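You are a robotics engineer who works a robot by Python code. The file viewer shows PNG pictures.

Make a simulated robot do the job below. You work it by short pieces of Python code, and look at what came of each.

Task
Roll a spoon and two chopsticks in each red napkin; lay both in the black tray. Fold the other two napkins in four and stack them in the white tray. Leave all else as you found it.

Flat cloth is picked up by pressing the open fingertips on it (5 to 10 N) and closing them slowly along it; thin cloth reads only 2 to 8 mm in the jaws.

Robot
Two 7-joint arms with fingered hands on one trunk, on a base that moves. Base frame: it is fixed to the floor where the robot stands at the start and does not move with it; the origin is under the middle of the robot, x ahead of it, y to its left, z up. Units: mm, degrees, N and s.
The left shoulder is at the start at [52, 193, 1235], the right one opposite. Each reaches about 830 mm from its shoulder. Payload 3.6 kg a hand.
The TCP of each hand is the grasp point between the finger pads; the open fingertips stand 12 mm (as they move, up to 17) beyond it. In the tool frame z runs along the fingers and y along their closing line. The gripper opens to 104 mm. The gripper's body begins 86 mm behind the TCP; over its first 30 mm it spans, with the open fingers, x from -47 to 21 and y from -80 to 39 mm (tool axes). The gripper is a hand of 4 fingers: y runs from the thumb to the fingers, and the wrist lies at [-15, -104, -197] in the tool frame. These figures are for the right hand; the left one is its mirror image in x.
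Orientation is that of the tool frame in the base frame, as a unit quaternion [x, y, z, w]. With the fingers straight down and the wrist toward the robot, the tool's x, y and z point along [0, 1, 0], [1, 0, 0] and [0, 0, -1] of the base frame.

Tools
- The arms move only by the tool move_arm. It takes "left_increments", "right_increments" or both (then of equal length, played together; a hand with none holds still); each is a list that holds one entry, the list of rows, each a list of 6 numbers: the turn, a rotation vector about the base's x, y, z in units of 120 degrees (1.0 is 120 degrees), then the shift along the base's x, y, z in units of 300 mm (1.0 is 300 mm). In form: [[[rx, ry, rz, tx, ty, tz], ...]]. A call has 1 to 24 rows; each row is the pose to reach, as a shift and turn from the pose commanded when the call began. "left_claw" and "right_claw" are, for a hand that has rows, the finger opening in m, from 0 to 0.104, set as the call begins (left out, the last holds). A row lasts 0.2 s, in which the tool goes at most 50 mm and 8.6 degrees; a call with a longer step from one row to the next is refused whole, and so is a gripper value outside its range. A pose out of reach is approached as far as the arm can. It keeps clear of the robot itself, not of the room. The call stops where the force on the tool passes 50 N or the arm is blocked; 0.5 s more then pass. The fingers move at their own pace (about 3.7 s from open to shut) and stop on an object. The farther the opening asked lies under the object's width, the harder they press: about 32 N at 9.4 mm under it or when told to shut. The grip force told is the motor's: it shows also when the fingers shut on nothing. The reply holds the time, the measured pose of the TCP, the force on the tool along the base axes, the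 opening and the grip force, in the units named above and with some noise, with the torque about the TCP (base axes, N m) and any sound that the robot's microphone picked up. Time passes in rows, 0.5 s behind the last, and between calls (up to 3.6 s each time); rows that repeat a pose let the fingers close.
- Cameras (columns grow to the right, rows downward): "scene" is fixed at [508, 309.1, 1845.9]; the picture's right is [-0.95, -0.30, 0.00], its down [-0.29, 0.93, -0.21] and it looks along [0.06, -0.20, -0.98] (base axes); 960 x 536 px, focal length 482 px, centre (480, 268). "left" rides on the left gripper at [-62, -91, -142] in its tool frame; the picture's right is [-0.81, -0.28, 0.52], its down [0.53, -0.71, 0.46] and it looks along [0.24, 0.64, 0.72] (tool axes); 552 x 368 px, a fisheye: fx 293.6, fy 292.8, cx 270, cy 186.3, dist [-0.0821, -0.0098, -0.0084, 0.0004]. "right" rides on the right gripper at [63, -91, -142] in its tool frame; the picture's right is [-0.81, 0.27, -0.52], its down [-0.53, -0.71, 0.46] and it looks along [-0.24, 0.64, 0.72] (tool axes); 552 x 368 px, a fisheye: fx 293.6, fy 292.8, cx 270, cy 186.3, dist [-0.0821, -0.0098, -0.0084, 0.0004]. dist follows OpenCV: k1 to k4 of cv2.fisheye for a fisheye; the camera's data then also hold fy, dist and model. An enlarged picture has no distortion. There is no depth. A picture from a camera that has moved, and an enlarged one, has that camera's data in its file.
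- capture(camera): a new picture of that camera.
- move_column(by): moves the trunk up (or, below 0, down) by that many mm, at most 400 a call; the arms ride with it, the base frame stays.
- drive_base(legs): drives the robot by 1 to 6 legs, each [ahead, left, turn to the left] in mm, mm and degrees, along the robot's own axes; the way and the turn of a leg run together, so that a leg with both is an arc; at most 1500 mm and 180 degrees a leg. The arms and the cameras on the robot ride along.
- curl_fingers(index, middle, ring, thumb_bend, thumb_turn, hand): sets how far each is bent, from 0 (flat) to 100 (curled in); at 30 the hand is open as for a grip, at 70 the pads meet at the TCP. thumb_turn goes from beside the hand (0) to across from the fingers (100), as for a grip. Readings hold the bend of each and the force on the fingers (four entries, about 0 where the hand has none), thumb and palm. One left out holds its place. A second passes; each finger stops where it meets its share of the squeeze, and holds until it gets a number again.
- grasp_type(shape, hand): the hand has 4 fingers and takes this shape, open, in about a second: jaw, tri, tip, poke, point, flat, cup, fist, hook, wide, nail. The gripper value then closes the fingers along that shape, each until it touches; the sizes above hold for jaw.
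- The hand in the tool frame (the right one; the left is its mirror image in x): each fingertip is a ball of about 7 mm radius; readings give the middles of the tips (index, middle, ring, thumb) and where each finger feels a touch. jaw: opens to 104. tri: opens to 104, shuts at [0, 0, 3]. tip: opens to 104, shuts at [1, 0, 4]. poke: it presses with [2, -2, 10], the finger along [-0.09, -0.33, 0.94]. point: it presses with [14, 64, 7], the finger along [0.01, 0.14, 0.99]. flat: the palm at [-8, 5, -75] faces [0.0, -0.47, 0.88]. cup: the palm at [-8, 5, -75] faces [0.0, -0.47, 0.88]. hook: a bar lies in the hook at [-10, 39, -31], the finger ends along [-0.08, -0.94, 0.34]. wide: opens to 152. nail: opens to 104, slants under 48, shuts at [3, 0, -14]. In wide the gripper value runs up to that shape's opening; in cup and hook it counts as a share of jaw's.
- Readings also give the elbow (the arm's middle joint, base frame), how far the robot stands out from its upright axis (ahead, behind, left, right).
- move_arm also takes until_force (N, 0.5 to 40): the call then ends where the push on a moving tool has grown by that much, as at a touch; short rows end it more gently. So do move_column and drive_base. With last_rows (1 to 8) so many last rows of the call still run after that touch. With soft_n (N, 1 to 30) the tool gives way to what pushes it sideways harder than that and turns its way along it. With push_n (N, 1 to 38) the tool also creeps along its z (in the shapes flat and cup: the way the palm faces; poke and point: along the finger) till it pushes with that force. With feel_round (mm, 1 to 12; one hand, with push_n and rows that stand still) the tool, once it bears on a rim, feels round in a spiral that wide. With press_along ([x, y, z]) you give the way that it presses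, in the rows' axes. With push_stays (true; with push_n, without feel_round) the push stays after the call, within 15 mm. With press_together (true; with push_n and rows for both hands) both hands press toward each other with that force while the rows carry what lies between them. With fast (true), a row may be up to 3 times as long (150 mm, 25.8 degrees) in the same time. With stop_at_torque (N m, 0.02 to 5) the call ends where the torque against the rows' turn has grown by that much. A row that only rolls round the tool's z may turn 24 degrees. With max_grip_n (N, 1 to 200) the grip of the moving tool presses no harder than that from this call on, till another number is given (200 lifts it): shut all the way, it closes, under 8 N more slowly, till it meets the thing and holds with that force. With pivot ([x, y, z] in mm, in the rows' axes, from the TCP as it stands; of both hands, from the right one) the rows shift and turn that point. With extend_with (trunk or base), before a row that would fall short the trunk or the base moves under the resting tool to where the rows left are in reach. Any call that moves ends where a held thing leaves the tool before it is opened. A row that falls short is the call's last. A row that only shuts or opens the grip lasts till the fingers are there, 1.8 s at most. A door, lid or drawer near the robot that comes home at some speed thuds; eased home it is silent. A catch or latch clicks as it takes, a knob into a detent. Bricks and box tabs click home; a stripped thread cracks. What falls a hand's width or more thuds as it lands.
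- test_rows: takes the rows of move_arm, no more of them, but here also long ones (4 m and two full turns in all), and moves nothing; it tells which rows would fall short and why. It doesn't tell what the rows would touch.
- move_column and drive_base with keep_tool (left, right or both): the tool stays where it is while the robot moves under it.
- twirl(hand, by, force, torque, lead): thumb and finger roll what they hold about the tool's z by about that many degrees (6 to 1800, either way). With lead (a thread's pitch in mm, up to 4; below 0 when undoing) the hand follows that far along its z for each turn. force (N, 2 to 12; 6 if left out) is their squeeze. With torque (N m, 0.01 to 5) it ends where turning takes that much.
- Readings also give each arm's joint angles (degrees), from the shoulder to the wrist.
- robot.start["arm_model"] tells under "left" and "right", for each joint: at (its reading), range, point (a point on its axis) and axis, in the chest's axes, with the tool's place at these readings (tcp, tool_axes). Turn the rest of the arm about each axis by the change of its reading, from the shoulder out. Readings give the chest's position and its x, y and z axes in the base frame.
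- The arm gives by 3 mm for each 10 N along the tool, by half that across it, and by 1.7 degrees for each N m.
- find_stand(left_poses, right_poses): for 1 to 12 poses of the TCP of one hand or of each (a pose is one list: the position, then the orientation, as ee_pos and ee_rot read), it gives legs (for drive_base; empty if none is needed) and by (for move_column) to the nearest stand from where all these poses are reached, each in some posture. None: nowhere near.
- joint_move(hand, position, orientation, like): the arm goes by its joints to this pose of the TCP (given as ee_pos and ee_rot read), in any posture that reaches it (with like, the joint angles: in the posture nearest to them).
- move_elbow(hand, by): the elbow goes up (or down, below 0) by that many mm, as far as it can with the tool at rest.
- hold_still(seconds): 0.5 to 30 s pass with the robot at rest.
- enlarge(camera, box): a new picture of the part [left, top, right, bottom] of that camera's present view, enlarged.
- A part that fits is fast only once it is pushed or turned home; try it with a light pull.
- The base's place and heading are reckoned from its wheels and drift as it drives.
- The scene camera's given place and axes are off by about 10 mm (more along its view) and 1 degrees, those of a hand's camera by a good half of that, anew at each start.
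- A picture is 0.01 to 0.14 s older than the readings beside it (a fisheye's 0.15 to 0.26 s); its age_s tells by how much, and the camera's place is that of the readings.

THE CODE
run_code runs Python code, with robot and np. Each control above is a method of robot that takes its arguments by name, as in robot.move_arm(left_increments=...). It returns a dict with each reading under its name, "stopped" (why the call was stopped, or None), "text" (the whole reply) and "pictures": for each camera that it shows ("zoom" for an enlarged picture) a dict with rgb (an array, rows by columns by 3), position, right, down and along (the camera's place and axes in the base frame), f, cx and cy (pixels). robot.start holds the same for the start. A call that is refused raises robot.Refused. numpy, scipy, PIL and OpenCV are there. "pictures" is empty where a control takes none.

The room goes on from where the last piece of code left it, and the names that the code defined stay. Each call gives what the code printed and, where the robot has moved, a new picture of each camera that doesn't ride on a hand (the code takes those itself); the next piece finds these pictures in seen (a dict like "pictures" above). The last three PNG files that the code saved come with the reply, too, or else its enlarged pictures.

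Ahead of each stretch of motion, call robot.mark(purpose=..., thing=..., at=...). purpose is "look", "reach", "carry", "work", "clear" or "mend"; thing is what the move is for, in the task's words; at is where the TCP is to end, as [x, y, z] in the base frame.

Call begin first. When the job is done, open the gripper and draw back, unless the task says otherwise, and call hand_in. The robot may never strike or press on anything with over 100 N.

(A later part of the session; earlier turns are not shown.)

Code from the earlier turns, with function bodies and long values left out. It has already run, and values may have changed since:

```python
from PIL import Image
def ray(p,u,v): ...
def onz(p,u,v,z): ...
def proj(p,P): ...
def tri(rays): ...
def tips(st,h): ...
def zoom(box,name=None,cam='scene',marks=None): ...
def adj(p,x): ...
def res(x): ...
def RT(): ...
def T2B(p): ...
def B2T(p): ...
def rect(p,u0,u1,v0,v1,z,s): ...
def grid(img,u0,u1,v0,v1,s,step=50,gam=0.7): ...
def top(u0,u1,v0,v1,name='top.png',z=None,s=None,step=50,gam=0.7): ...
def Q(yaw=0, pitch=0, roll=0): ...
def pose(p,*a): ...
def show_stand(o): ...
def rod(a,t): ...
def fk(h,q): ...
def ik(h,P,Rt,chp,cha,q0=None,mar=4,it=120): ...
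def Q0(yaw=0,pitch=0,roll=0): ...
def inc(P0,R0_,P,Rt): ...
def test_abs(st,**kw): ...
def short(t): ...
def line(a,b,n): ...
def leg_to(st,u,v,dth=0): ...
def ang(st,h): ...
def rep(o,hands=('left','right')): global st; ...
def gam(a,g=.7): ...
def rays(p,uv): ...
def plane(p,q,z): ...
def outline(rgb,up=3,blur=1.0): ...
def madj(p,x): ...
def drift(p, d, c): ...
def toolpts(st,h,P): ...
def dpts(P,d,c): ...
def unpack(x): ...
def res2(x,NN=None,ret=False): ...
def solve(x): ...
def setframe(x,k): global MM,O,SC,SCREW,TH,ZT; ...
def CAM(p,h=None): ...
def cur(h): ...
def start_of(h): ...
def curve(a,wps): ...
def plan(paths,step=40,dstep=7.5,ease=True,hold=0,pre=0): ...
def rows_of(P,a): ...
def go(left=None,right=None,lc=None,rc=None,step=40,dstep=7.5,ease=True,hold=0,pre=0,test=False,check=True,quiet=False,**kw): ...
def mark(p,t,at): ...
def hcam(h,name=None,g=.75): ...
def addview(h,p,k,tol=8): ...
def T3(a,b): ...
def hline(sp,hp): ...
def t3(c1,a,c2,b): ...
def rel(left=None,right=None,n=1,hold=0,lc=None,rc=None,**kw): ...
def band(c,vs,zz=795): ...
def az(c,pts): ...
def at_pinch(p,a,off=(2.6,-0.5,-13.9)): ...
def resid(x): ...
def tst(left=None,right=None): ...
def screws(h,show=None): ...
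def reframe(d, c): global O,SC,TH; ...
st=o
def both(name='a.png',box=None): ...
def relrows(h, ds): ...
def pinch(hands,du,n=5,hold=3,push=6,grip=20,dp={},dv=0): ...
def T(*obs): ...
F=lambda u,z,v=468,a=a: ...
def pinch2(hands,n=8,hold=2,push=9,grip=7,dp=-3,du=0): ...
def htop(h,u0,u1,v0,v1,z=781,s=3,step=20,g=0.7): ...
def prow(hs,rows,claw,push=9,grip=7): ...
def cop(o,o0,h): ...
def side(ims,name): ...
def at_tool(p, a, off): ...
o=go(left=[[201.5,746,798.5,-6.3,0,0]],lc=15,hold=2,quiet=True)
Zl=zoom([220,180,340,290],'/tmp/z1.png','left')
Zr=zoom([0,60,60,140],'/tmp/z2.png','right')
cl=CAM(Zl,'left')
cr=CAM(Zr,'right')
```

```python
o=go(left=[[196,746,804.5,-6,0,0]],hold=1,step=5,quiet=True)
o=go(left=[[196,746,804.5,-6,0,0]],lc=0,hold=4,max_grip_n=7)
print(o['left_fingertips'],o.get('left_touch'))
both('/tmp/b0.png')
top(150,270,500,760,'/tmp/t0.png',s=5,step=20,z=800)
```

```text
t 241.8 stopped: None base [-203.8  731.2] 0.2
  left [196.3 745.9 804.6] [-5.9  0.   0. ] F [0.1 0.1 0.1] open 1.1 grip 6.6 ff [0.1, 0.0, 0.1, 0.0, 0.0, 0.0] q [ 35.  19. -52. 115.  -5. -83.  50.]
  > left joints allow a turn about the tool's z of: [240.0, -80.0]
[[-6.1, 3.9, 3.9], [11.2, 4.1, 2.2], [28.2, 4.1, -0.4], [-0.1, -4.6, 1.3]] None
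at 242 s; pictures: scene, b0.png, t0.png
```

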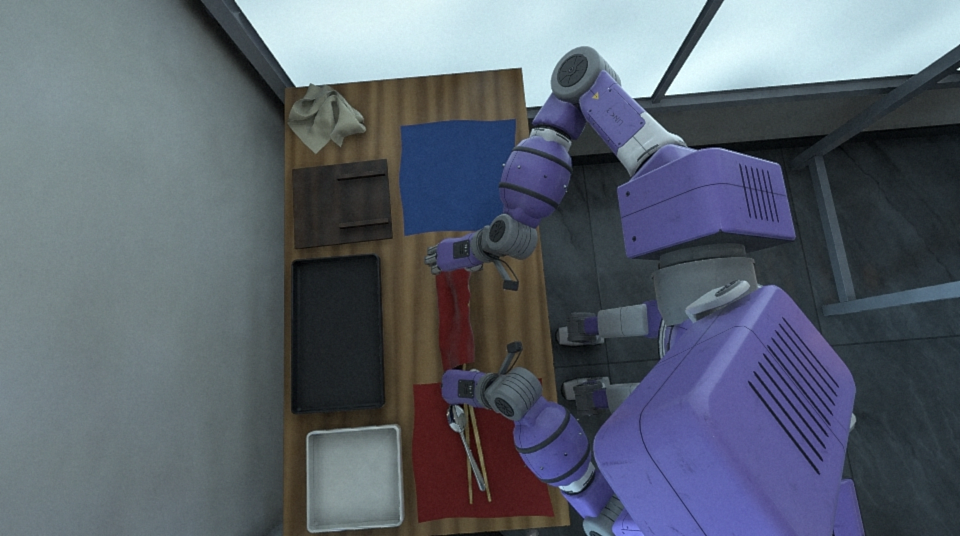

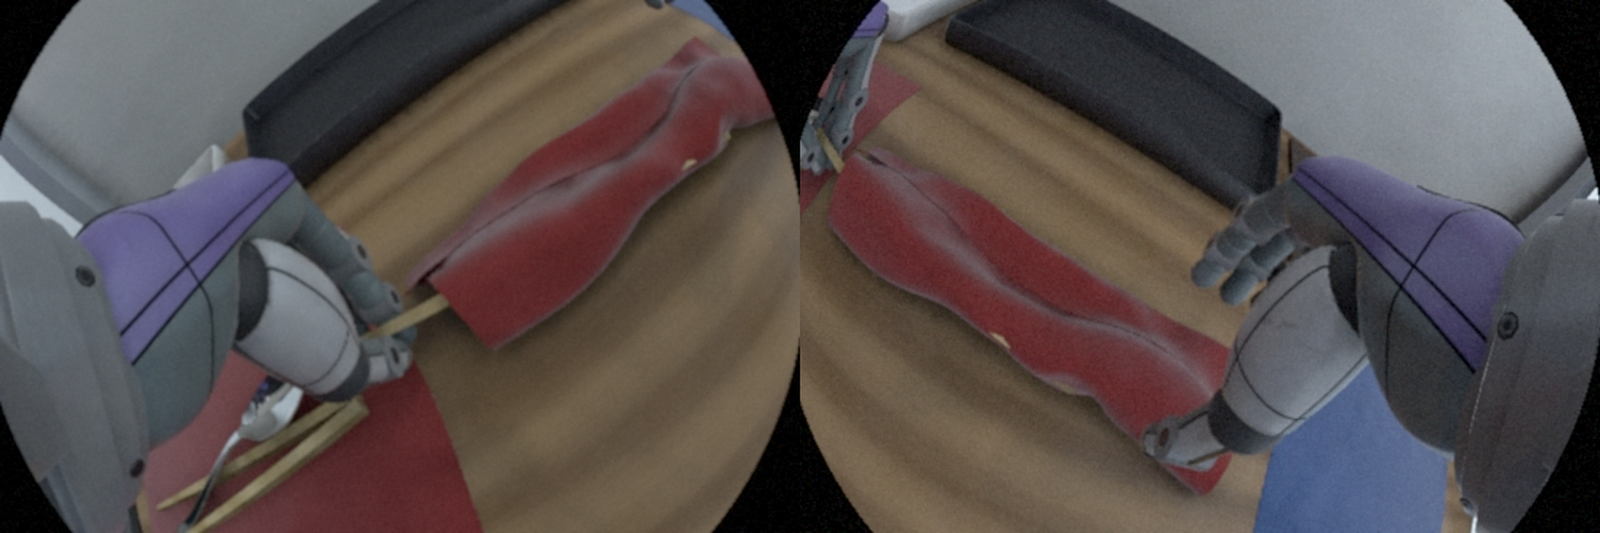

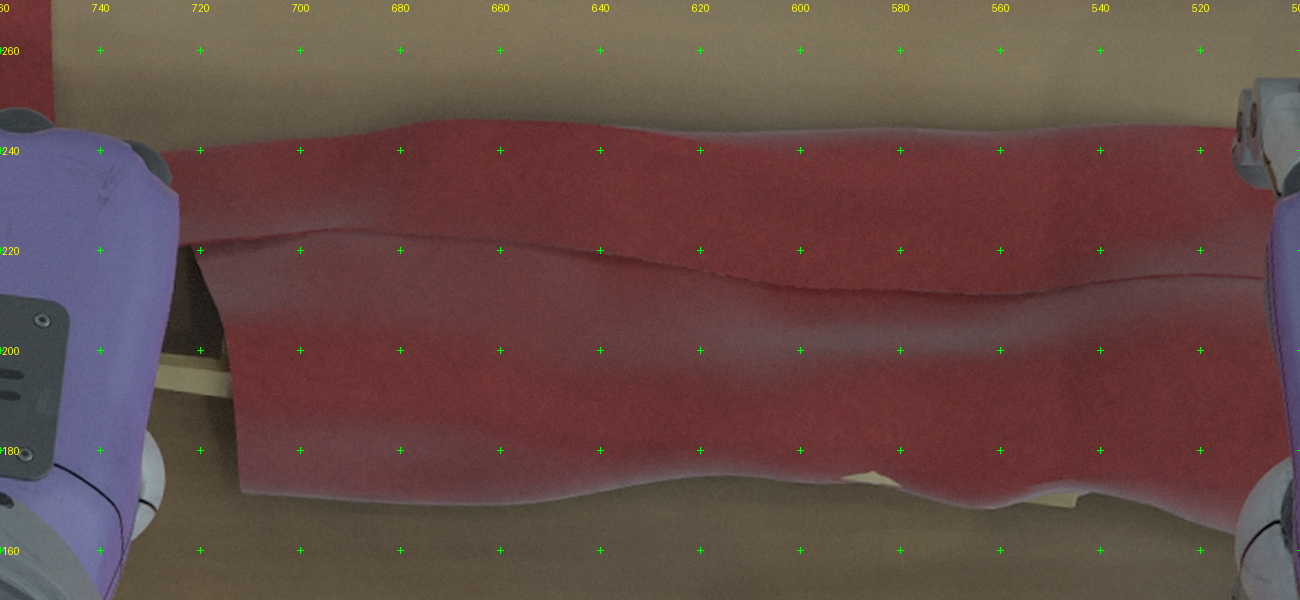

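```python
Zr=zoom([0,80,45,130],'/tmp/z2.png','right')
Zl=zoom([220,180,340,290],'/tmp/z1.png','left')
cr=CAM(Zr,'right')
for t in tips(st,'left'): print(proj(cr,t[None]))
from PIL import ImageEnhance
for n in ['/tmp/z1.png','/tmp/z2.png']:
    Image.fromarray(gam(np.array(Image.open(n).convert('RGB')),0.65)).resize((900,900),Image.LANCZOS).save(n)
```

```text
[[212.3 501.5]]
[[171.6 474.7]]
[[126.9 444.8]]
[[172.4 495.1]]
at 242 s; pictures: z1.png, z2.png
```

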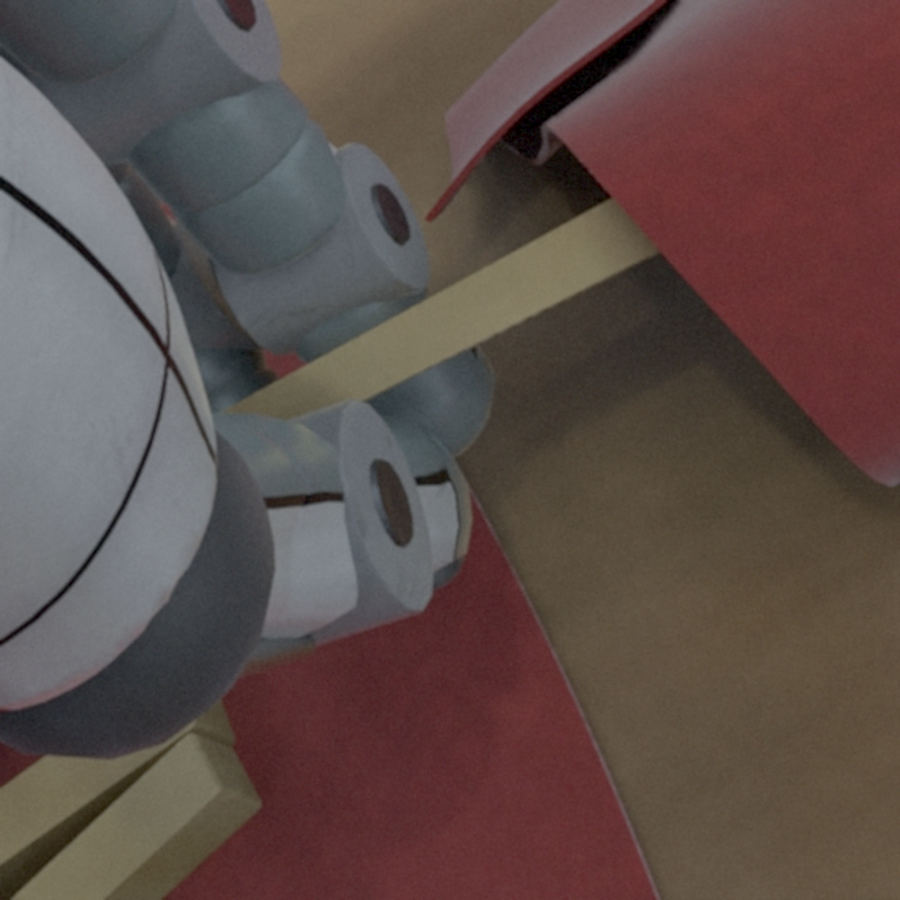

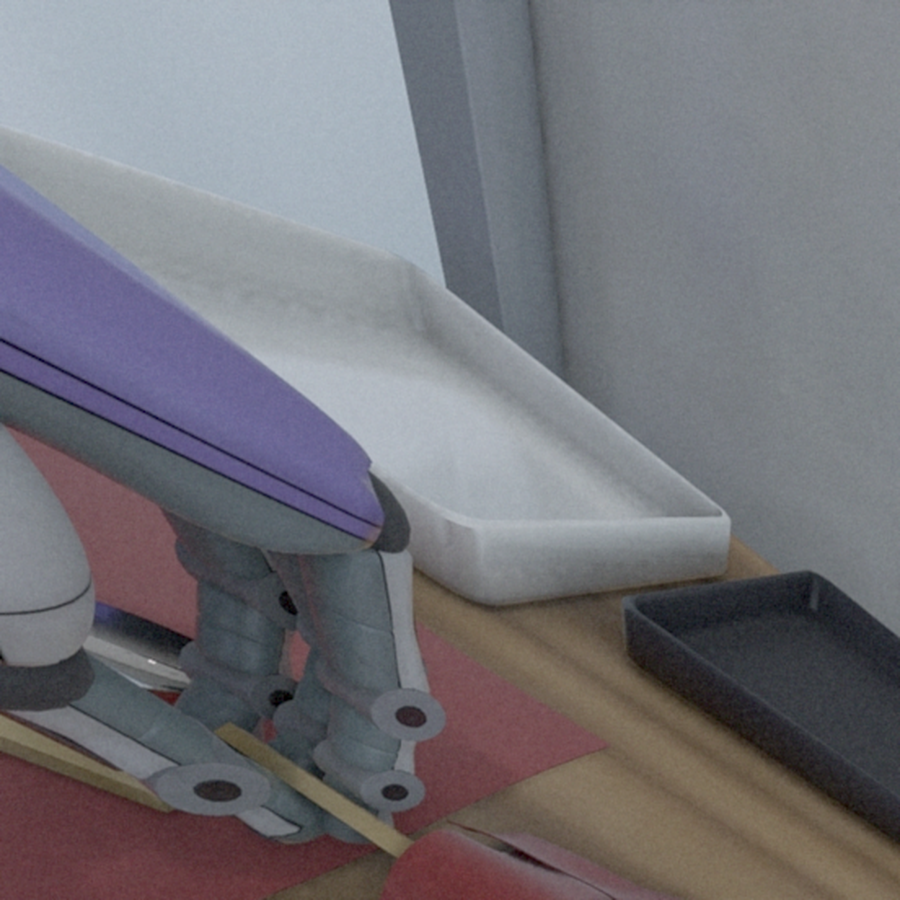

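```python
cl=CAM(Zl,'left')
k_=552/900
for z in [802,805,808,811,814]:
    a1=B2T(onz(cl,380*k_,357*k_,z));a2=B2T(onz(cr,222*k_,730*k_,z));a3=B2T(onz(cr,395*k_,845*k_,z))
    print(z,a1.round(1),round(193.5+0.135*(a1[1]-716),1),'|',a2.round(1),round(193.5+0.135*(a2[1]-716),1),a3.round(1))
print(B2T(tips(st,'left')))
```

```text
802 [203.5 740.1 802. ] 196.8 | [206.  774.4 802. ] 201.4 [198.1 725.2 802. ]
805 [201.3 739.1 805. ] 196.6 | [204.2 771.1 805. ] 200.9 [196.4 722.7 805. ]
808 [199.1 738.2 808. ] 196.5 | [202.4 767.8 808. ] 200.5 [194.7 720.3 808. ]
811 [197.  737.3 811. ] 196.4 | [200.6 764.5 811. ] 200.1 [193.  717.8 811. ]
814 [194.8 736.3 814. ] 196.2 | [198.8 761.2 814. ] 199.6 [191.4 715.3 814. ]
[[199.6 739.5 800.7]
 [201.6 756.6 802.4]
 [203.3 773.5 805. ]
 [191.8 746.3 803.3]]
at 242 s; pictures: none, as the robot has not moved
```

```python
o=go(left=[[196,746,805,-6,0,0]],lc=14,hold=2,quiet=True)
Zr=zoom([0,80,45,130],'/tmp/z2.png','right')
Zl=zoom([220,180,340,290],'/tmp/z1.png','left')
top(150,270,500,760,'/tmp/t0.png',s=5,step=20,z=800)
print(B2T(tips(st,'left')))
```

```text
[[209.8 738.4 800.7]
 [212.4 755.5 800.9]
 [213.3 772.5 804.5]
 [180.9 747.4 802. ]]
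at 243 s; pictures: scene, z2.png, z1.png, t0.png
```

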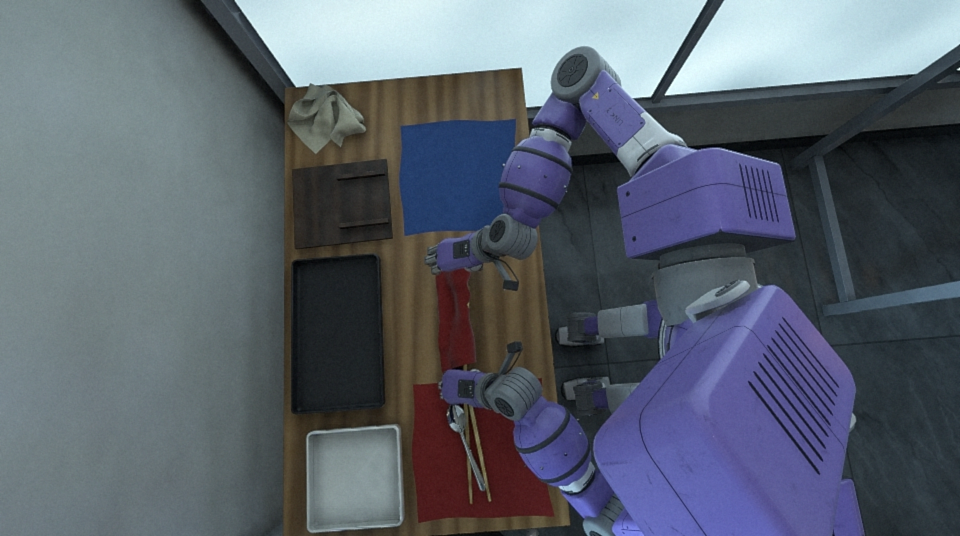

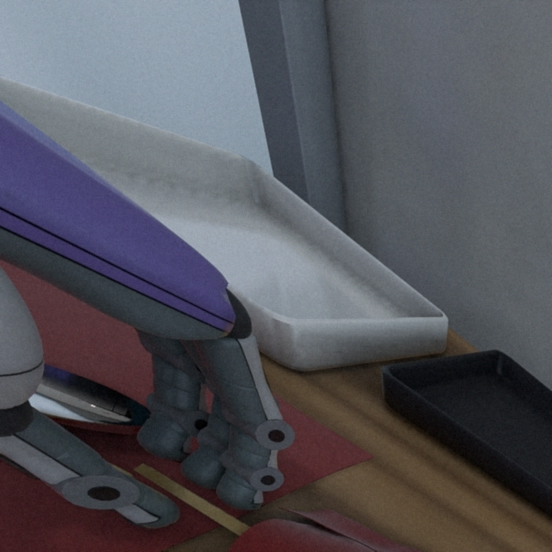

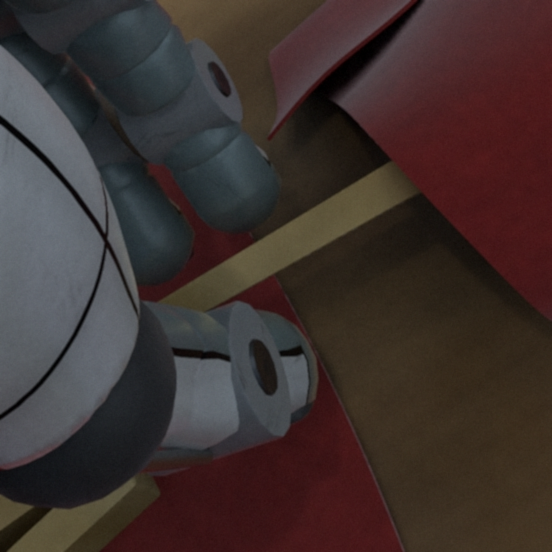

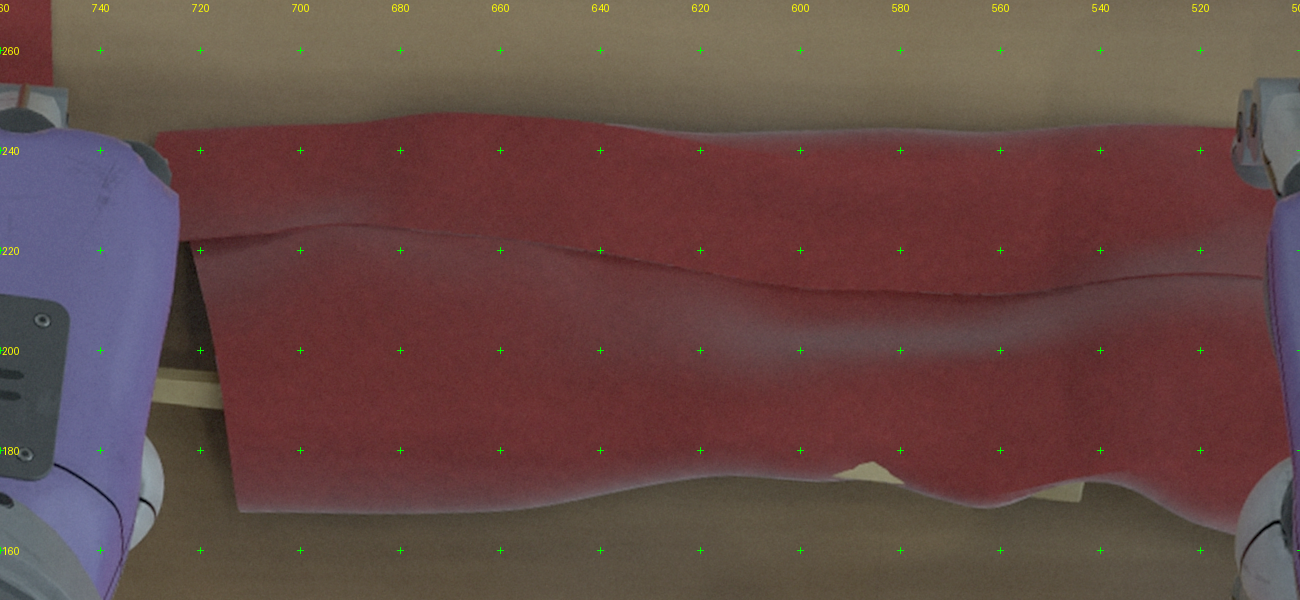

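```python
o=go(left=[[195.5,746,808.7,-6,0,0]],hold=1,step=5,quiet=True)
o=go(left=[[195.5,746,808.7,-6,0,0]],lc=0,hold=4,max_grip_n=5)
print(o['left_fingertips'],o.get('left_touch'))
Zr=zoom([0,80,45,130],'/tmp/z2.png','right')
Zl=zoom([220,180,340,290],'/tmp/z1.png','left')
top(150,270,500,760,'/tmp/t0.png',s=5,step=20,z=800)
```

```text
t 245.5 stopped: None base [-203.8  731.2] 0.2
  left [195.3 746.  808.6] [-5.9  0.   0. ] F [-0.2 -0.2 -0.1] open 2.2 grip 5.3 ff [2.1, 2.5, 0.1, 0.0, 4.7, 0.2] q [ 35.  19. -52. 115.  -5. -84.  50.]
  > left joints allow a turn about the tool's z of: [240.0, -70.0]
[[-6.7, 7.8, 3.6], [12.0, 7.1, 4.3], [28.0, 2.0, 0.4], [-0.5, -7.1, 2.1]] [[-6.9, 1.5, 3.4], [10.7, 1.6, 4.3], None, [-0.4, -1.9, 2.8]]
at 246 s; pictures: scene, z2.png, z1.png, t0.png
```

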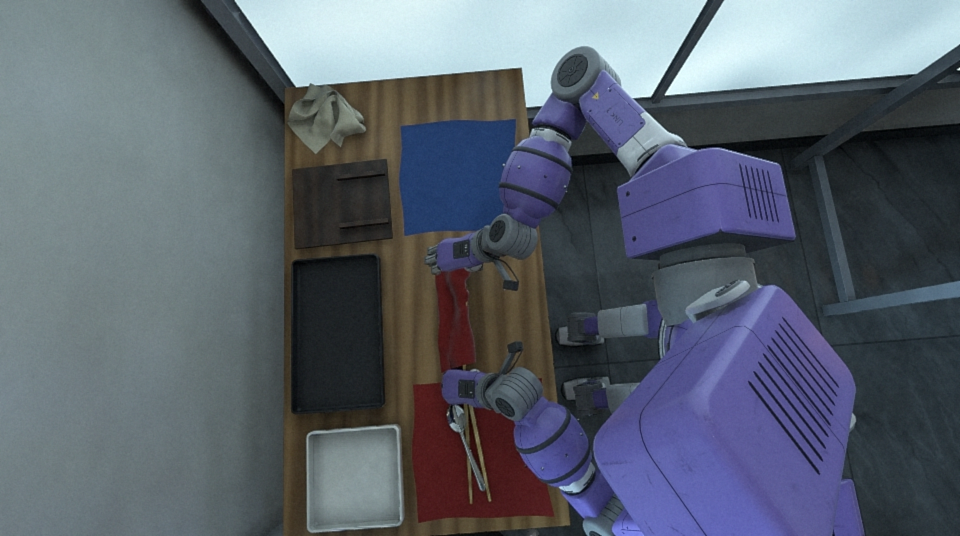

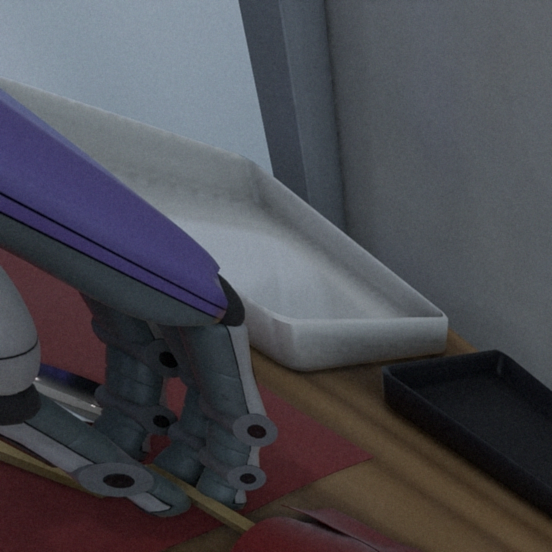

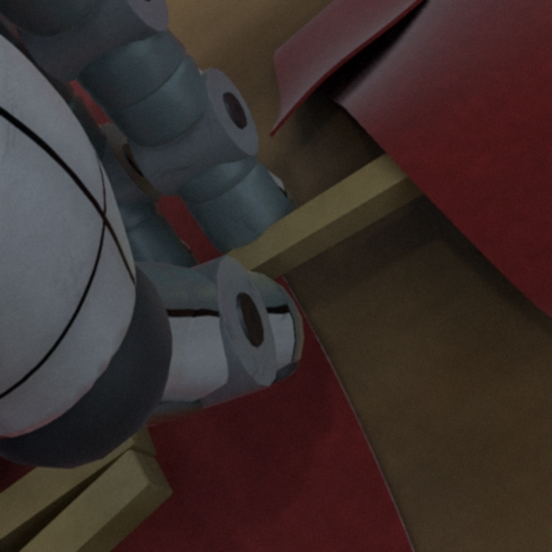

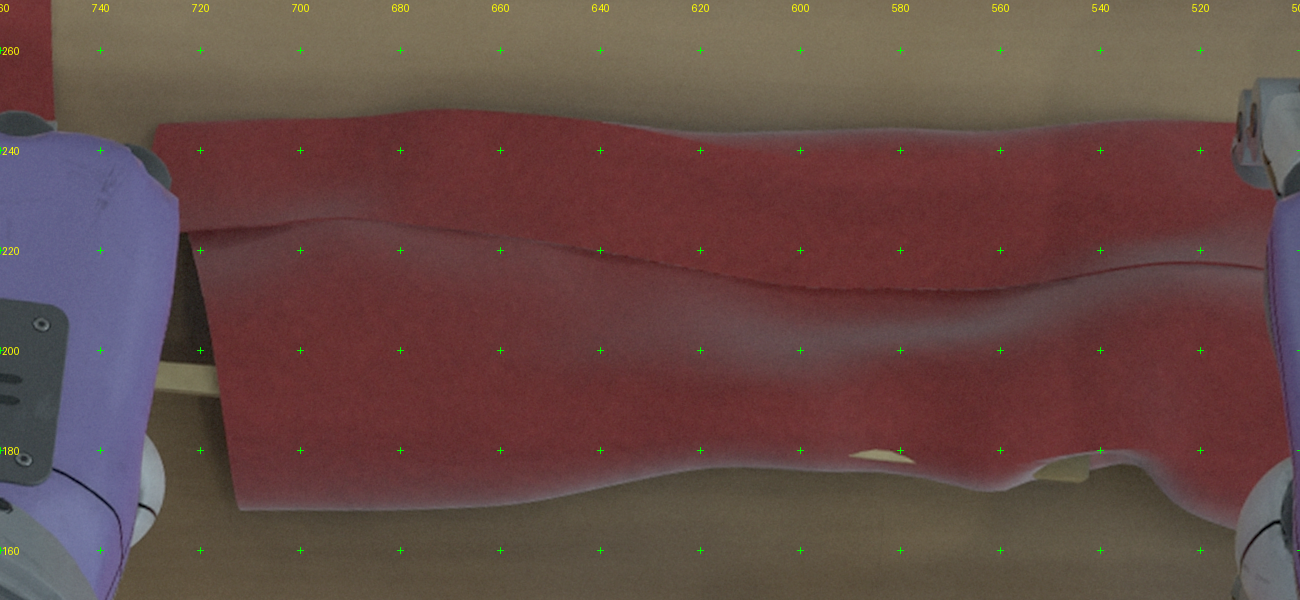

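```python
mark('mend','chopstick',[198,774,810.5])
o=go(left=[[198,774,810.5,-6,0,0]],step=5,max_grip_n=7)
print(o.get('left_touch'))
Zr=zoom([90,170,260,300],'/tmp/z2.png','right')
top(140,270,490,780,'/tmp/t0.png',s=5,step=20,z=795)
```

```text
t 247.4 stopped: None base [-203.8  731.2] 0.2
  left [198.2 774.  810.7] [-5.9 -0.1  0.1] F [ 0.2 -0.2 -0.1] open 0.7 grip 6.5 ff [3.4, 2.9, 0.0, 0.0, 6.3, 0.0] q [ 35.  24. -50. 118.  -2. -82.  50.]
  > left joints allow a turn about the tool's z of: [240.0, -80.0]
[[-6.4, 2.2, 3.4], [11.2, 2.2, 4.7], None, [-0.1, -3.1, 2.5]]
at 247 s; pictures: scene, z2.png, t0.png
```

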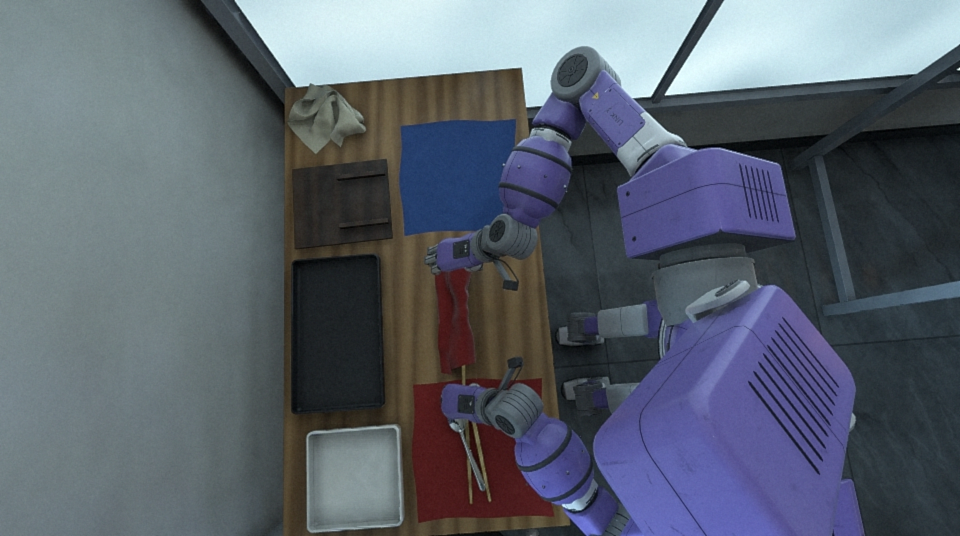

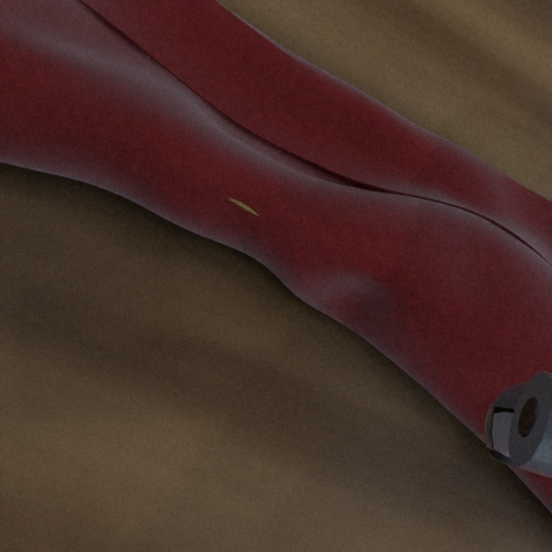

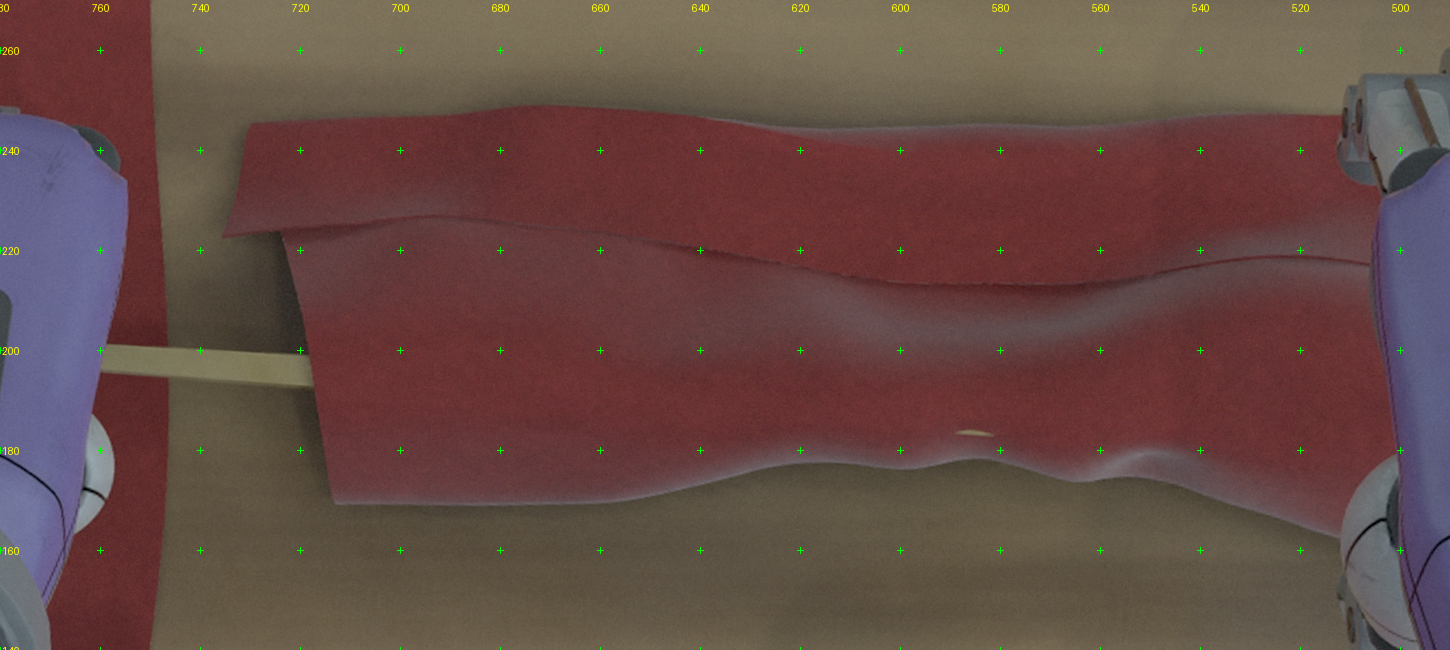

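```python
def toolv(a,off):
    return np.array(at_tool([0,0,0],a,off)[:3])*-1
print(toolv((0,0,2),(-200,0,0)))
sg=1 if toolv((0,0,2),(-200,0,0))[2]>0 else -1
mark('mend','chopstick',[193,731,805])
o=go(left=[[194.5,772,807,-3,0,2*sg],[193.5,750,806,-3,0,2*sg],[193,731,805,-3,0,2*sg]],step=5)
print(o.get('left_touch'))
Zr=zoom([90,170,330,340],'/tmp/z2.png','right')
top(140,270,490,780,'/tmp/t0.png',s=5,step=20,z=795)
```

```text
[   0.  -199.9   -7. ]
t 249.9 stopped: None base [-203.8  731.2] 0.2
  left [193.1 730.7 805.2] [-3.  -0.1 -2.2] F [ 0.1 -0.1 -0.2] open 0.4 grip 6.9 ff [3.6, 2.8, 0.0, 0.0, 6.4, 0.0] q [ 34.  17. -53. 114.  -8. -84.  53.]
  > left joints allow a turn about the tool's z of: [240.0, -70.0]
[[-5.7, 2.2, 4.1], [10.9, 0.8, 4.1], None, [0.3, -2.7, 3.5]]
at 250 s; pictures: scene, z2.png, t0.png
```

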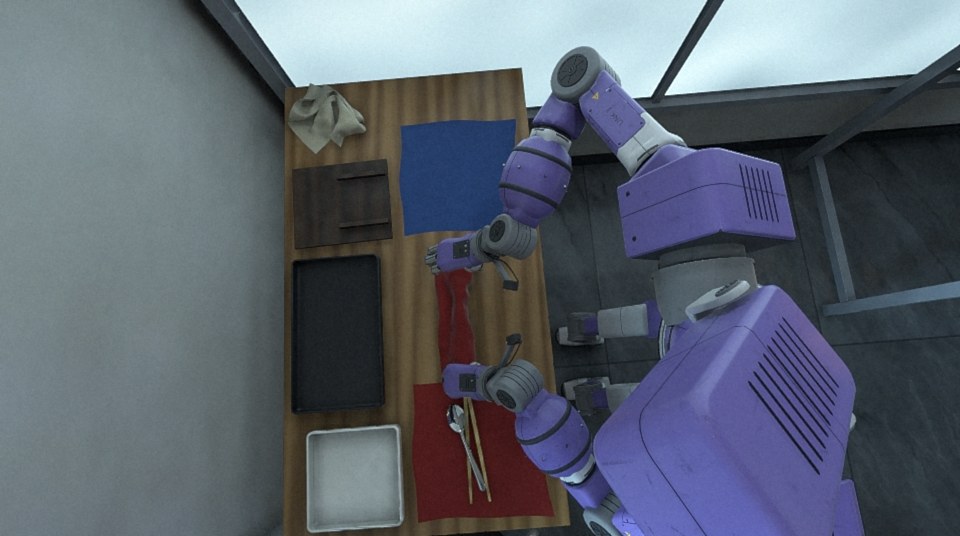

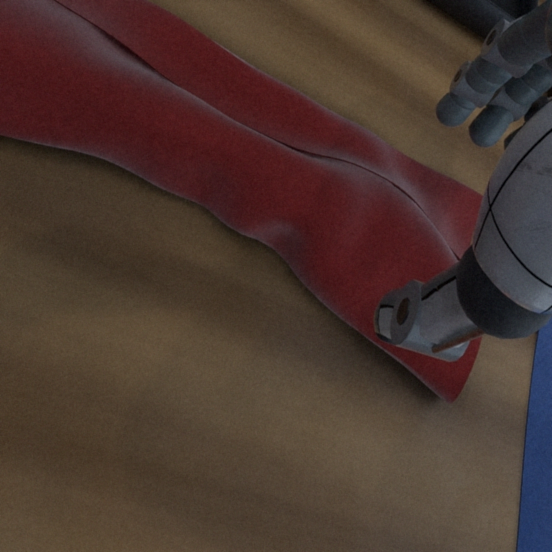

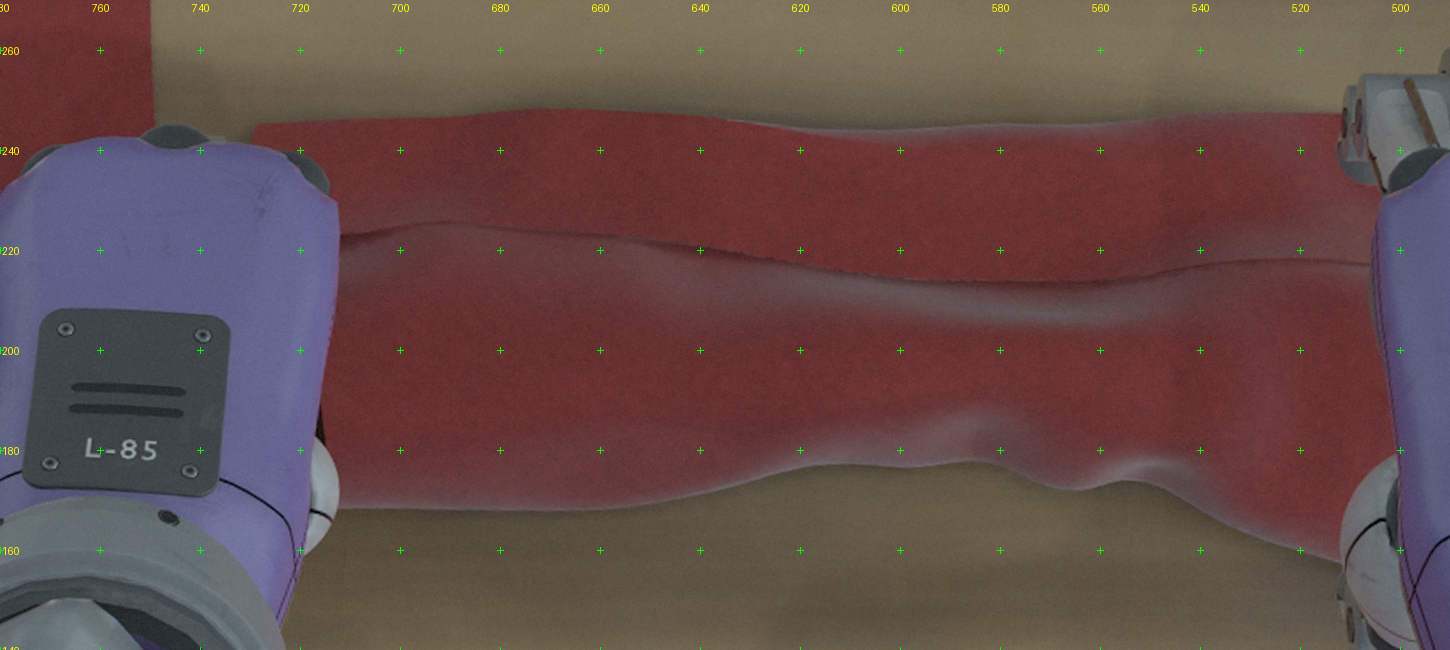

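```python
o=go(left=[[193,731,804,-3,0,0]],lc=13,hold=1,quiet=True)
o=go(left=[[192,772,805,-3,0,0]],step=15)
Zl=zoom([230,170,370,300],'/tmp/z1.png','left')
Zr=zoom([0,80,45,130],'/tmp/z2.png','right')
top(140,270,490,780,'/tmp/t0.png',s=5,step=20,z=795)
```

```text
t 252.0 stopped: None base [-203.8  731.2] 0.2
  left [191.9 772.5 805.2] [-3.  -0.1 -0.2] F [ 0.1 -0.3 -0.1] open 13.7 grip 0.2 ff [0.0, 0.0, 0.0, 0.0, 0.0, 0.1] q [ 33.  23. -51. 118.  -5. -83.  52.]
  > left joints allow a turn about the tool's z of: [250.0, -80.0]
at 252 s; pictures: scene, z1.png, z2.png, t0.png
```

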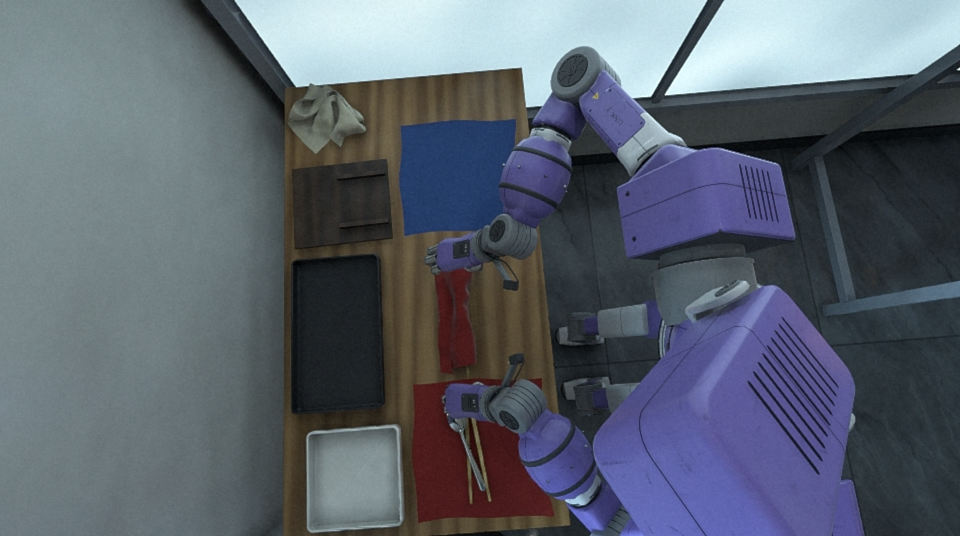

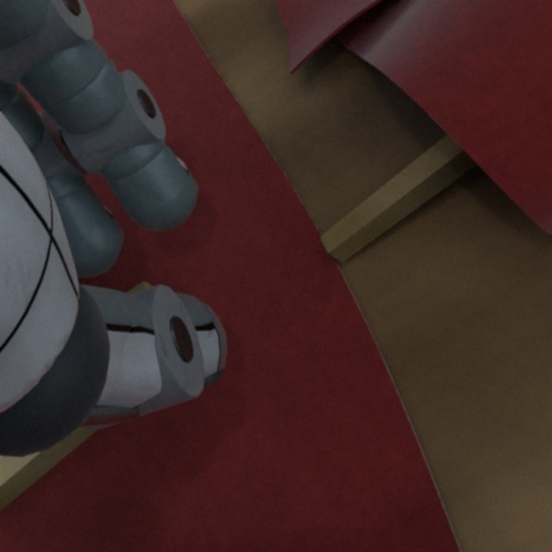

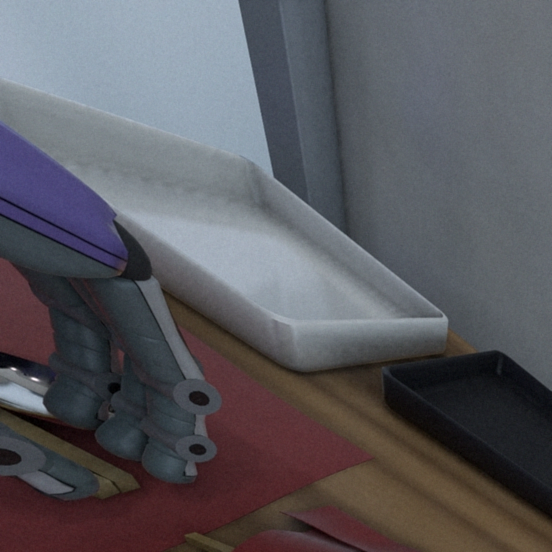

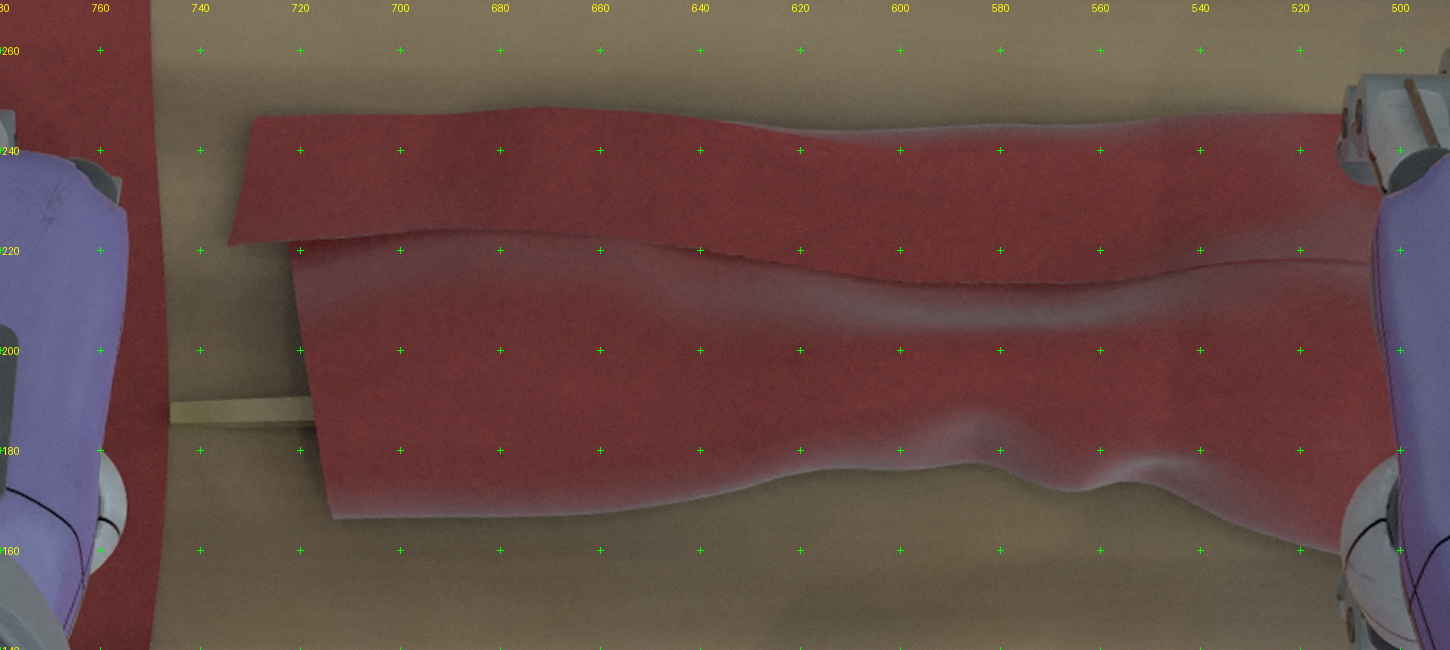

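```python
cl=CAM(Zl,'left')
best=min(np.arange(780,810,0.5),key=lambda z:np.linalg.norm(B2T(onz(cl,333,250,z))[:2]-[187.7,746]))
print(best,B2T(onz(cl,333,250,best)),st['left_fingertips'])
zt=max(best+1,789.5)
IB=np.array(st['left_fingertips'][0]);A2=(-3,0,0)
print(np.round(at_tool([187.7,757,zt],A2,IB),1))
```

```text
780.0 [187.3 745.7 780. ] [[-5.1, 13.8, 3.7], [10.7, 13.2, 3.6], [28.2, 14.2, -0.6], [-0.8, -14.6, 2.7]]
[174.2 762.8 793.2  -3.    0.    0. ]
at 252 s; pictures: none, as the robot has not moved
```

```python
A2=(-3,0,14)
mark('mend','chopstick',at_tool([188.3,724,788.3],A2,IB)[:3])
o=go(left=[at_tool([189,759,800],(-3,0,9),IB),at_tool([187.6,755.5,789.5],A2,IB),at_tool([187.8,745,788.3],A2,IB),at_tool([188.3,724,788.3],A2,IB)],step=5)
print(o.get('left_touch'))
both('/tmp/b0.png')
top(140,270,490,780,'/tmp/t0.png',s=5,step=20,z=795)
```

```text
t 255.3 stopped: None base [-203.8  731.2] 0.2
  left [175.4 729.2 793.9] [-2.9 -0.1 14. ] F [-0.5  1.3  2.2] open 14.0 grip 0.2 ff [1.4, 0.0, 0.0, 0.1, 0.0, 0.0] q [ 36.  10. -61. 108. -20. -96.  50.]
  > left joints allow a turn about the tool's z of: [250.0, -40.0]
[[-9.6, 14.3, 11.5], None, None, None]
at 255 s; pictures: scene, b0.png, t0.png
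```

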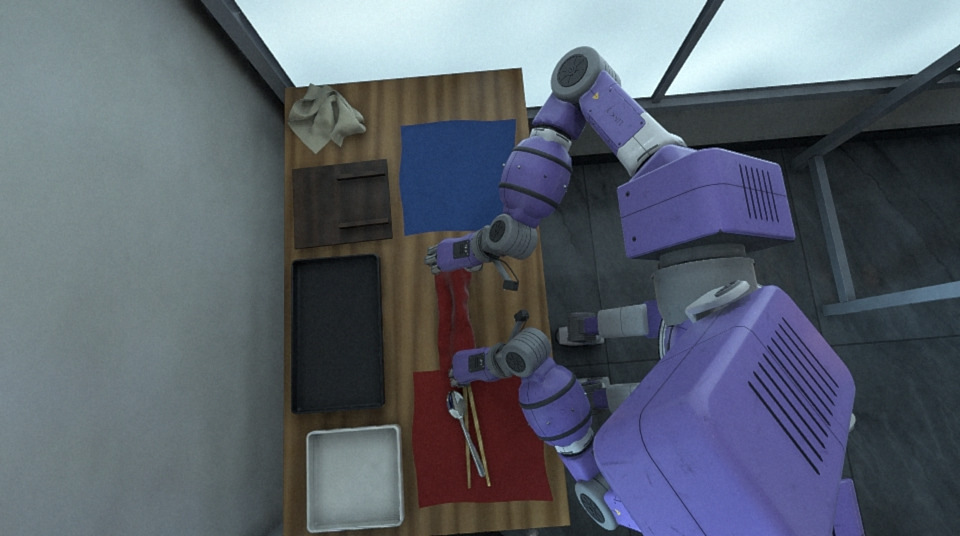

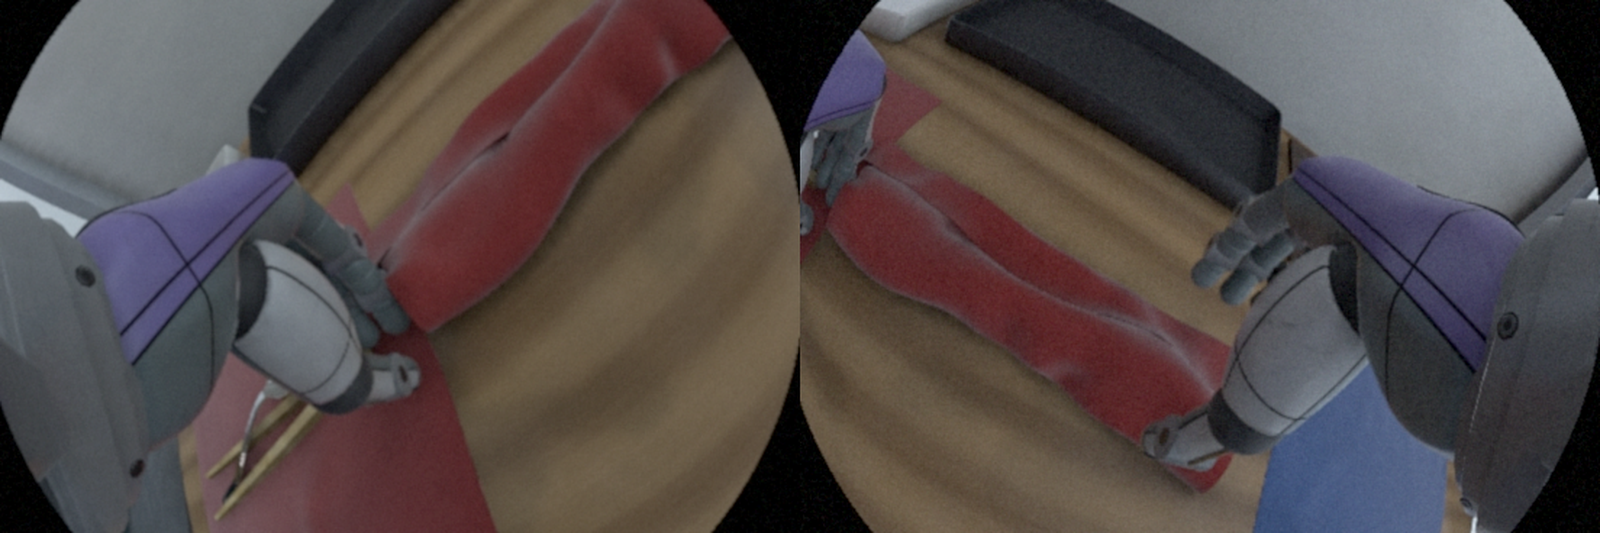

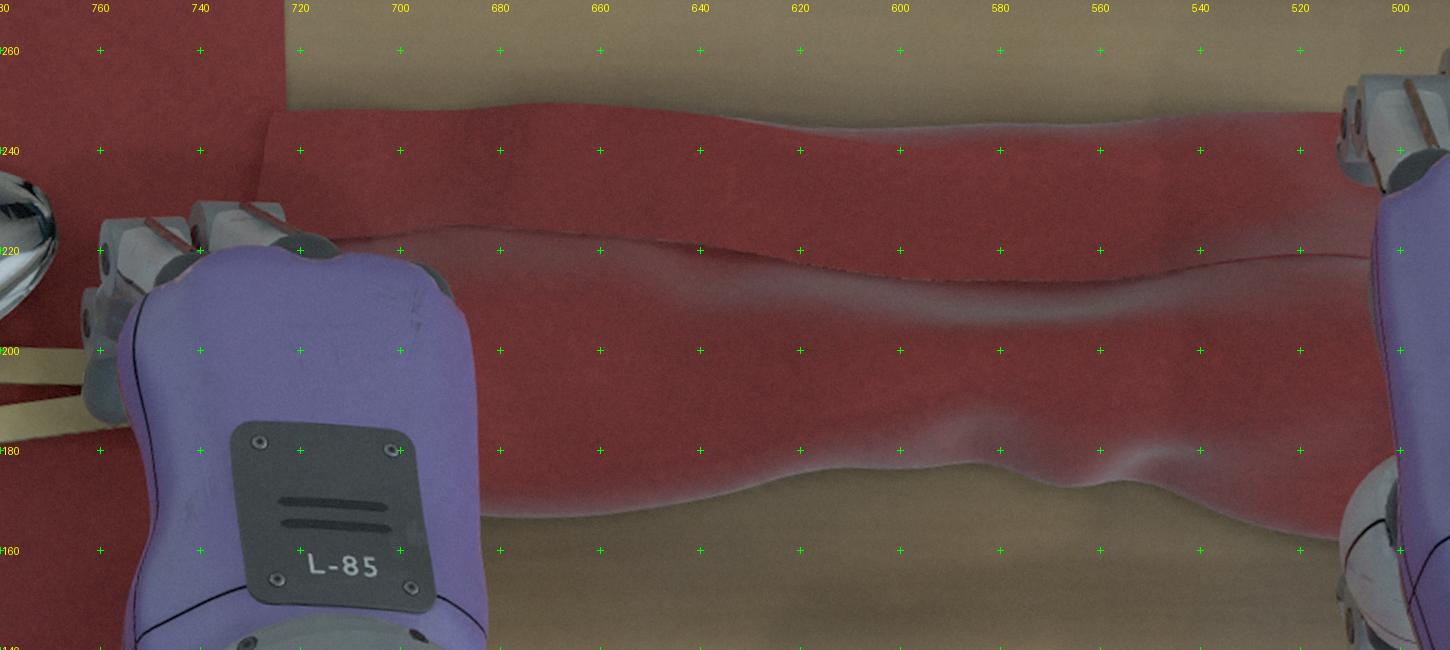

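```python
mark('clear','red napkin roll',[270,950,850])
o=go(left=[[174,733,812,-3,0,12],[190,770,845,-2,0,5],[255,900,855,0,1,0],[280,950,850,0,1,0]],right=[[191,515,845,-2,-1,0],[191,560,840,0,0,0]],lc=27,step=32)
o=robot.grasp_type(shape='tri',hand='right'); rep(o,['right']); print(o['right_fingertips'])
top(20,340,410,1030,'/tmp/t0.png',s=2.4,step=20,z=785)
both('/tmp/b0.png')
```

```text
Traceback (most recent call last):
  File "code139", line 2, in <module>
    o=go(left=[[174,733,812,-3,0,12],[190,770,845,-2,0,5],[255,900,855,0,1,0],[280,950,850,0,1,0]],right=[[191,515,845,-2,-1,0],[191,560,840,0,0,0]],lc=27,step=32)
  File "code18", line 30, in go
    P,A=plan(paths,step,dstep,ease,hold,pre);n=len(next(iter(P.values())))
        ~~~~^^^^^^^^^^^^^^^^^^^^^^^^^^^^^^^^
  File "code18", line 17, in plan
    seg=np.max([np.maximum(np.linalg.norm(np.diff(W[:,:3],axis=0),axis=1)/step,np.linalg.norm(np.diff(W[:,3:],axis=0),axis=1)/dstep) for W in Ws.values()],0)+1e-3
        ~~~~~~^^^^^^^^^^^^^^^^^^^^^^^^^^^^^^^^^^^^^^^^^^^^^^^^^^^^^^^^^^^^^^^^^^^^^^^^^^^^^^^^^^^^^^^^^^^^^^^^^^^^^^^^^^^^^^^^^^^^^^^^^^^^^^^^^^^^^^^^^^^^^^^
ValueError: setting an array element with a sequence. The requested array has an inhomogeneous shape after 1 dimensions. The detected shape was (2,) + inhomogeneous part.
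at 255 s; pictures: none, as the robot has not moved
```

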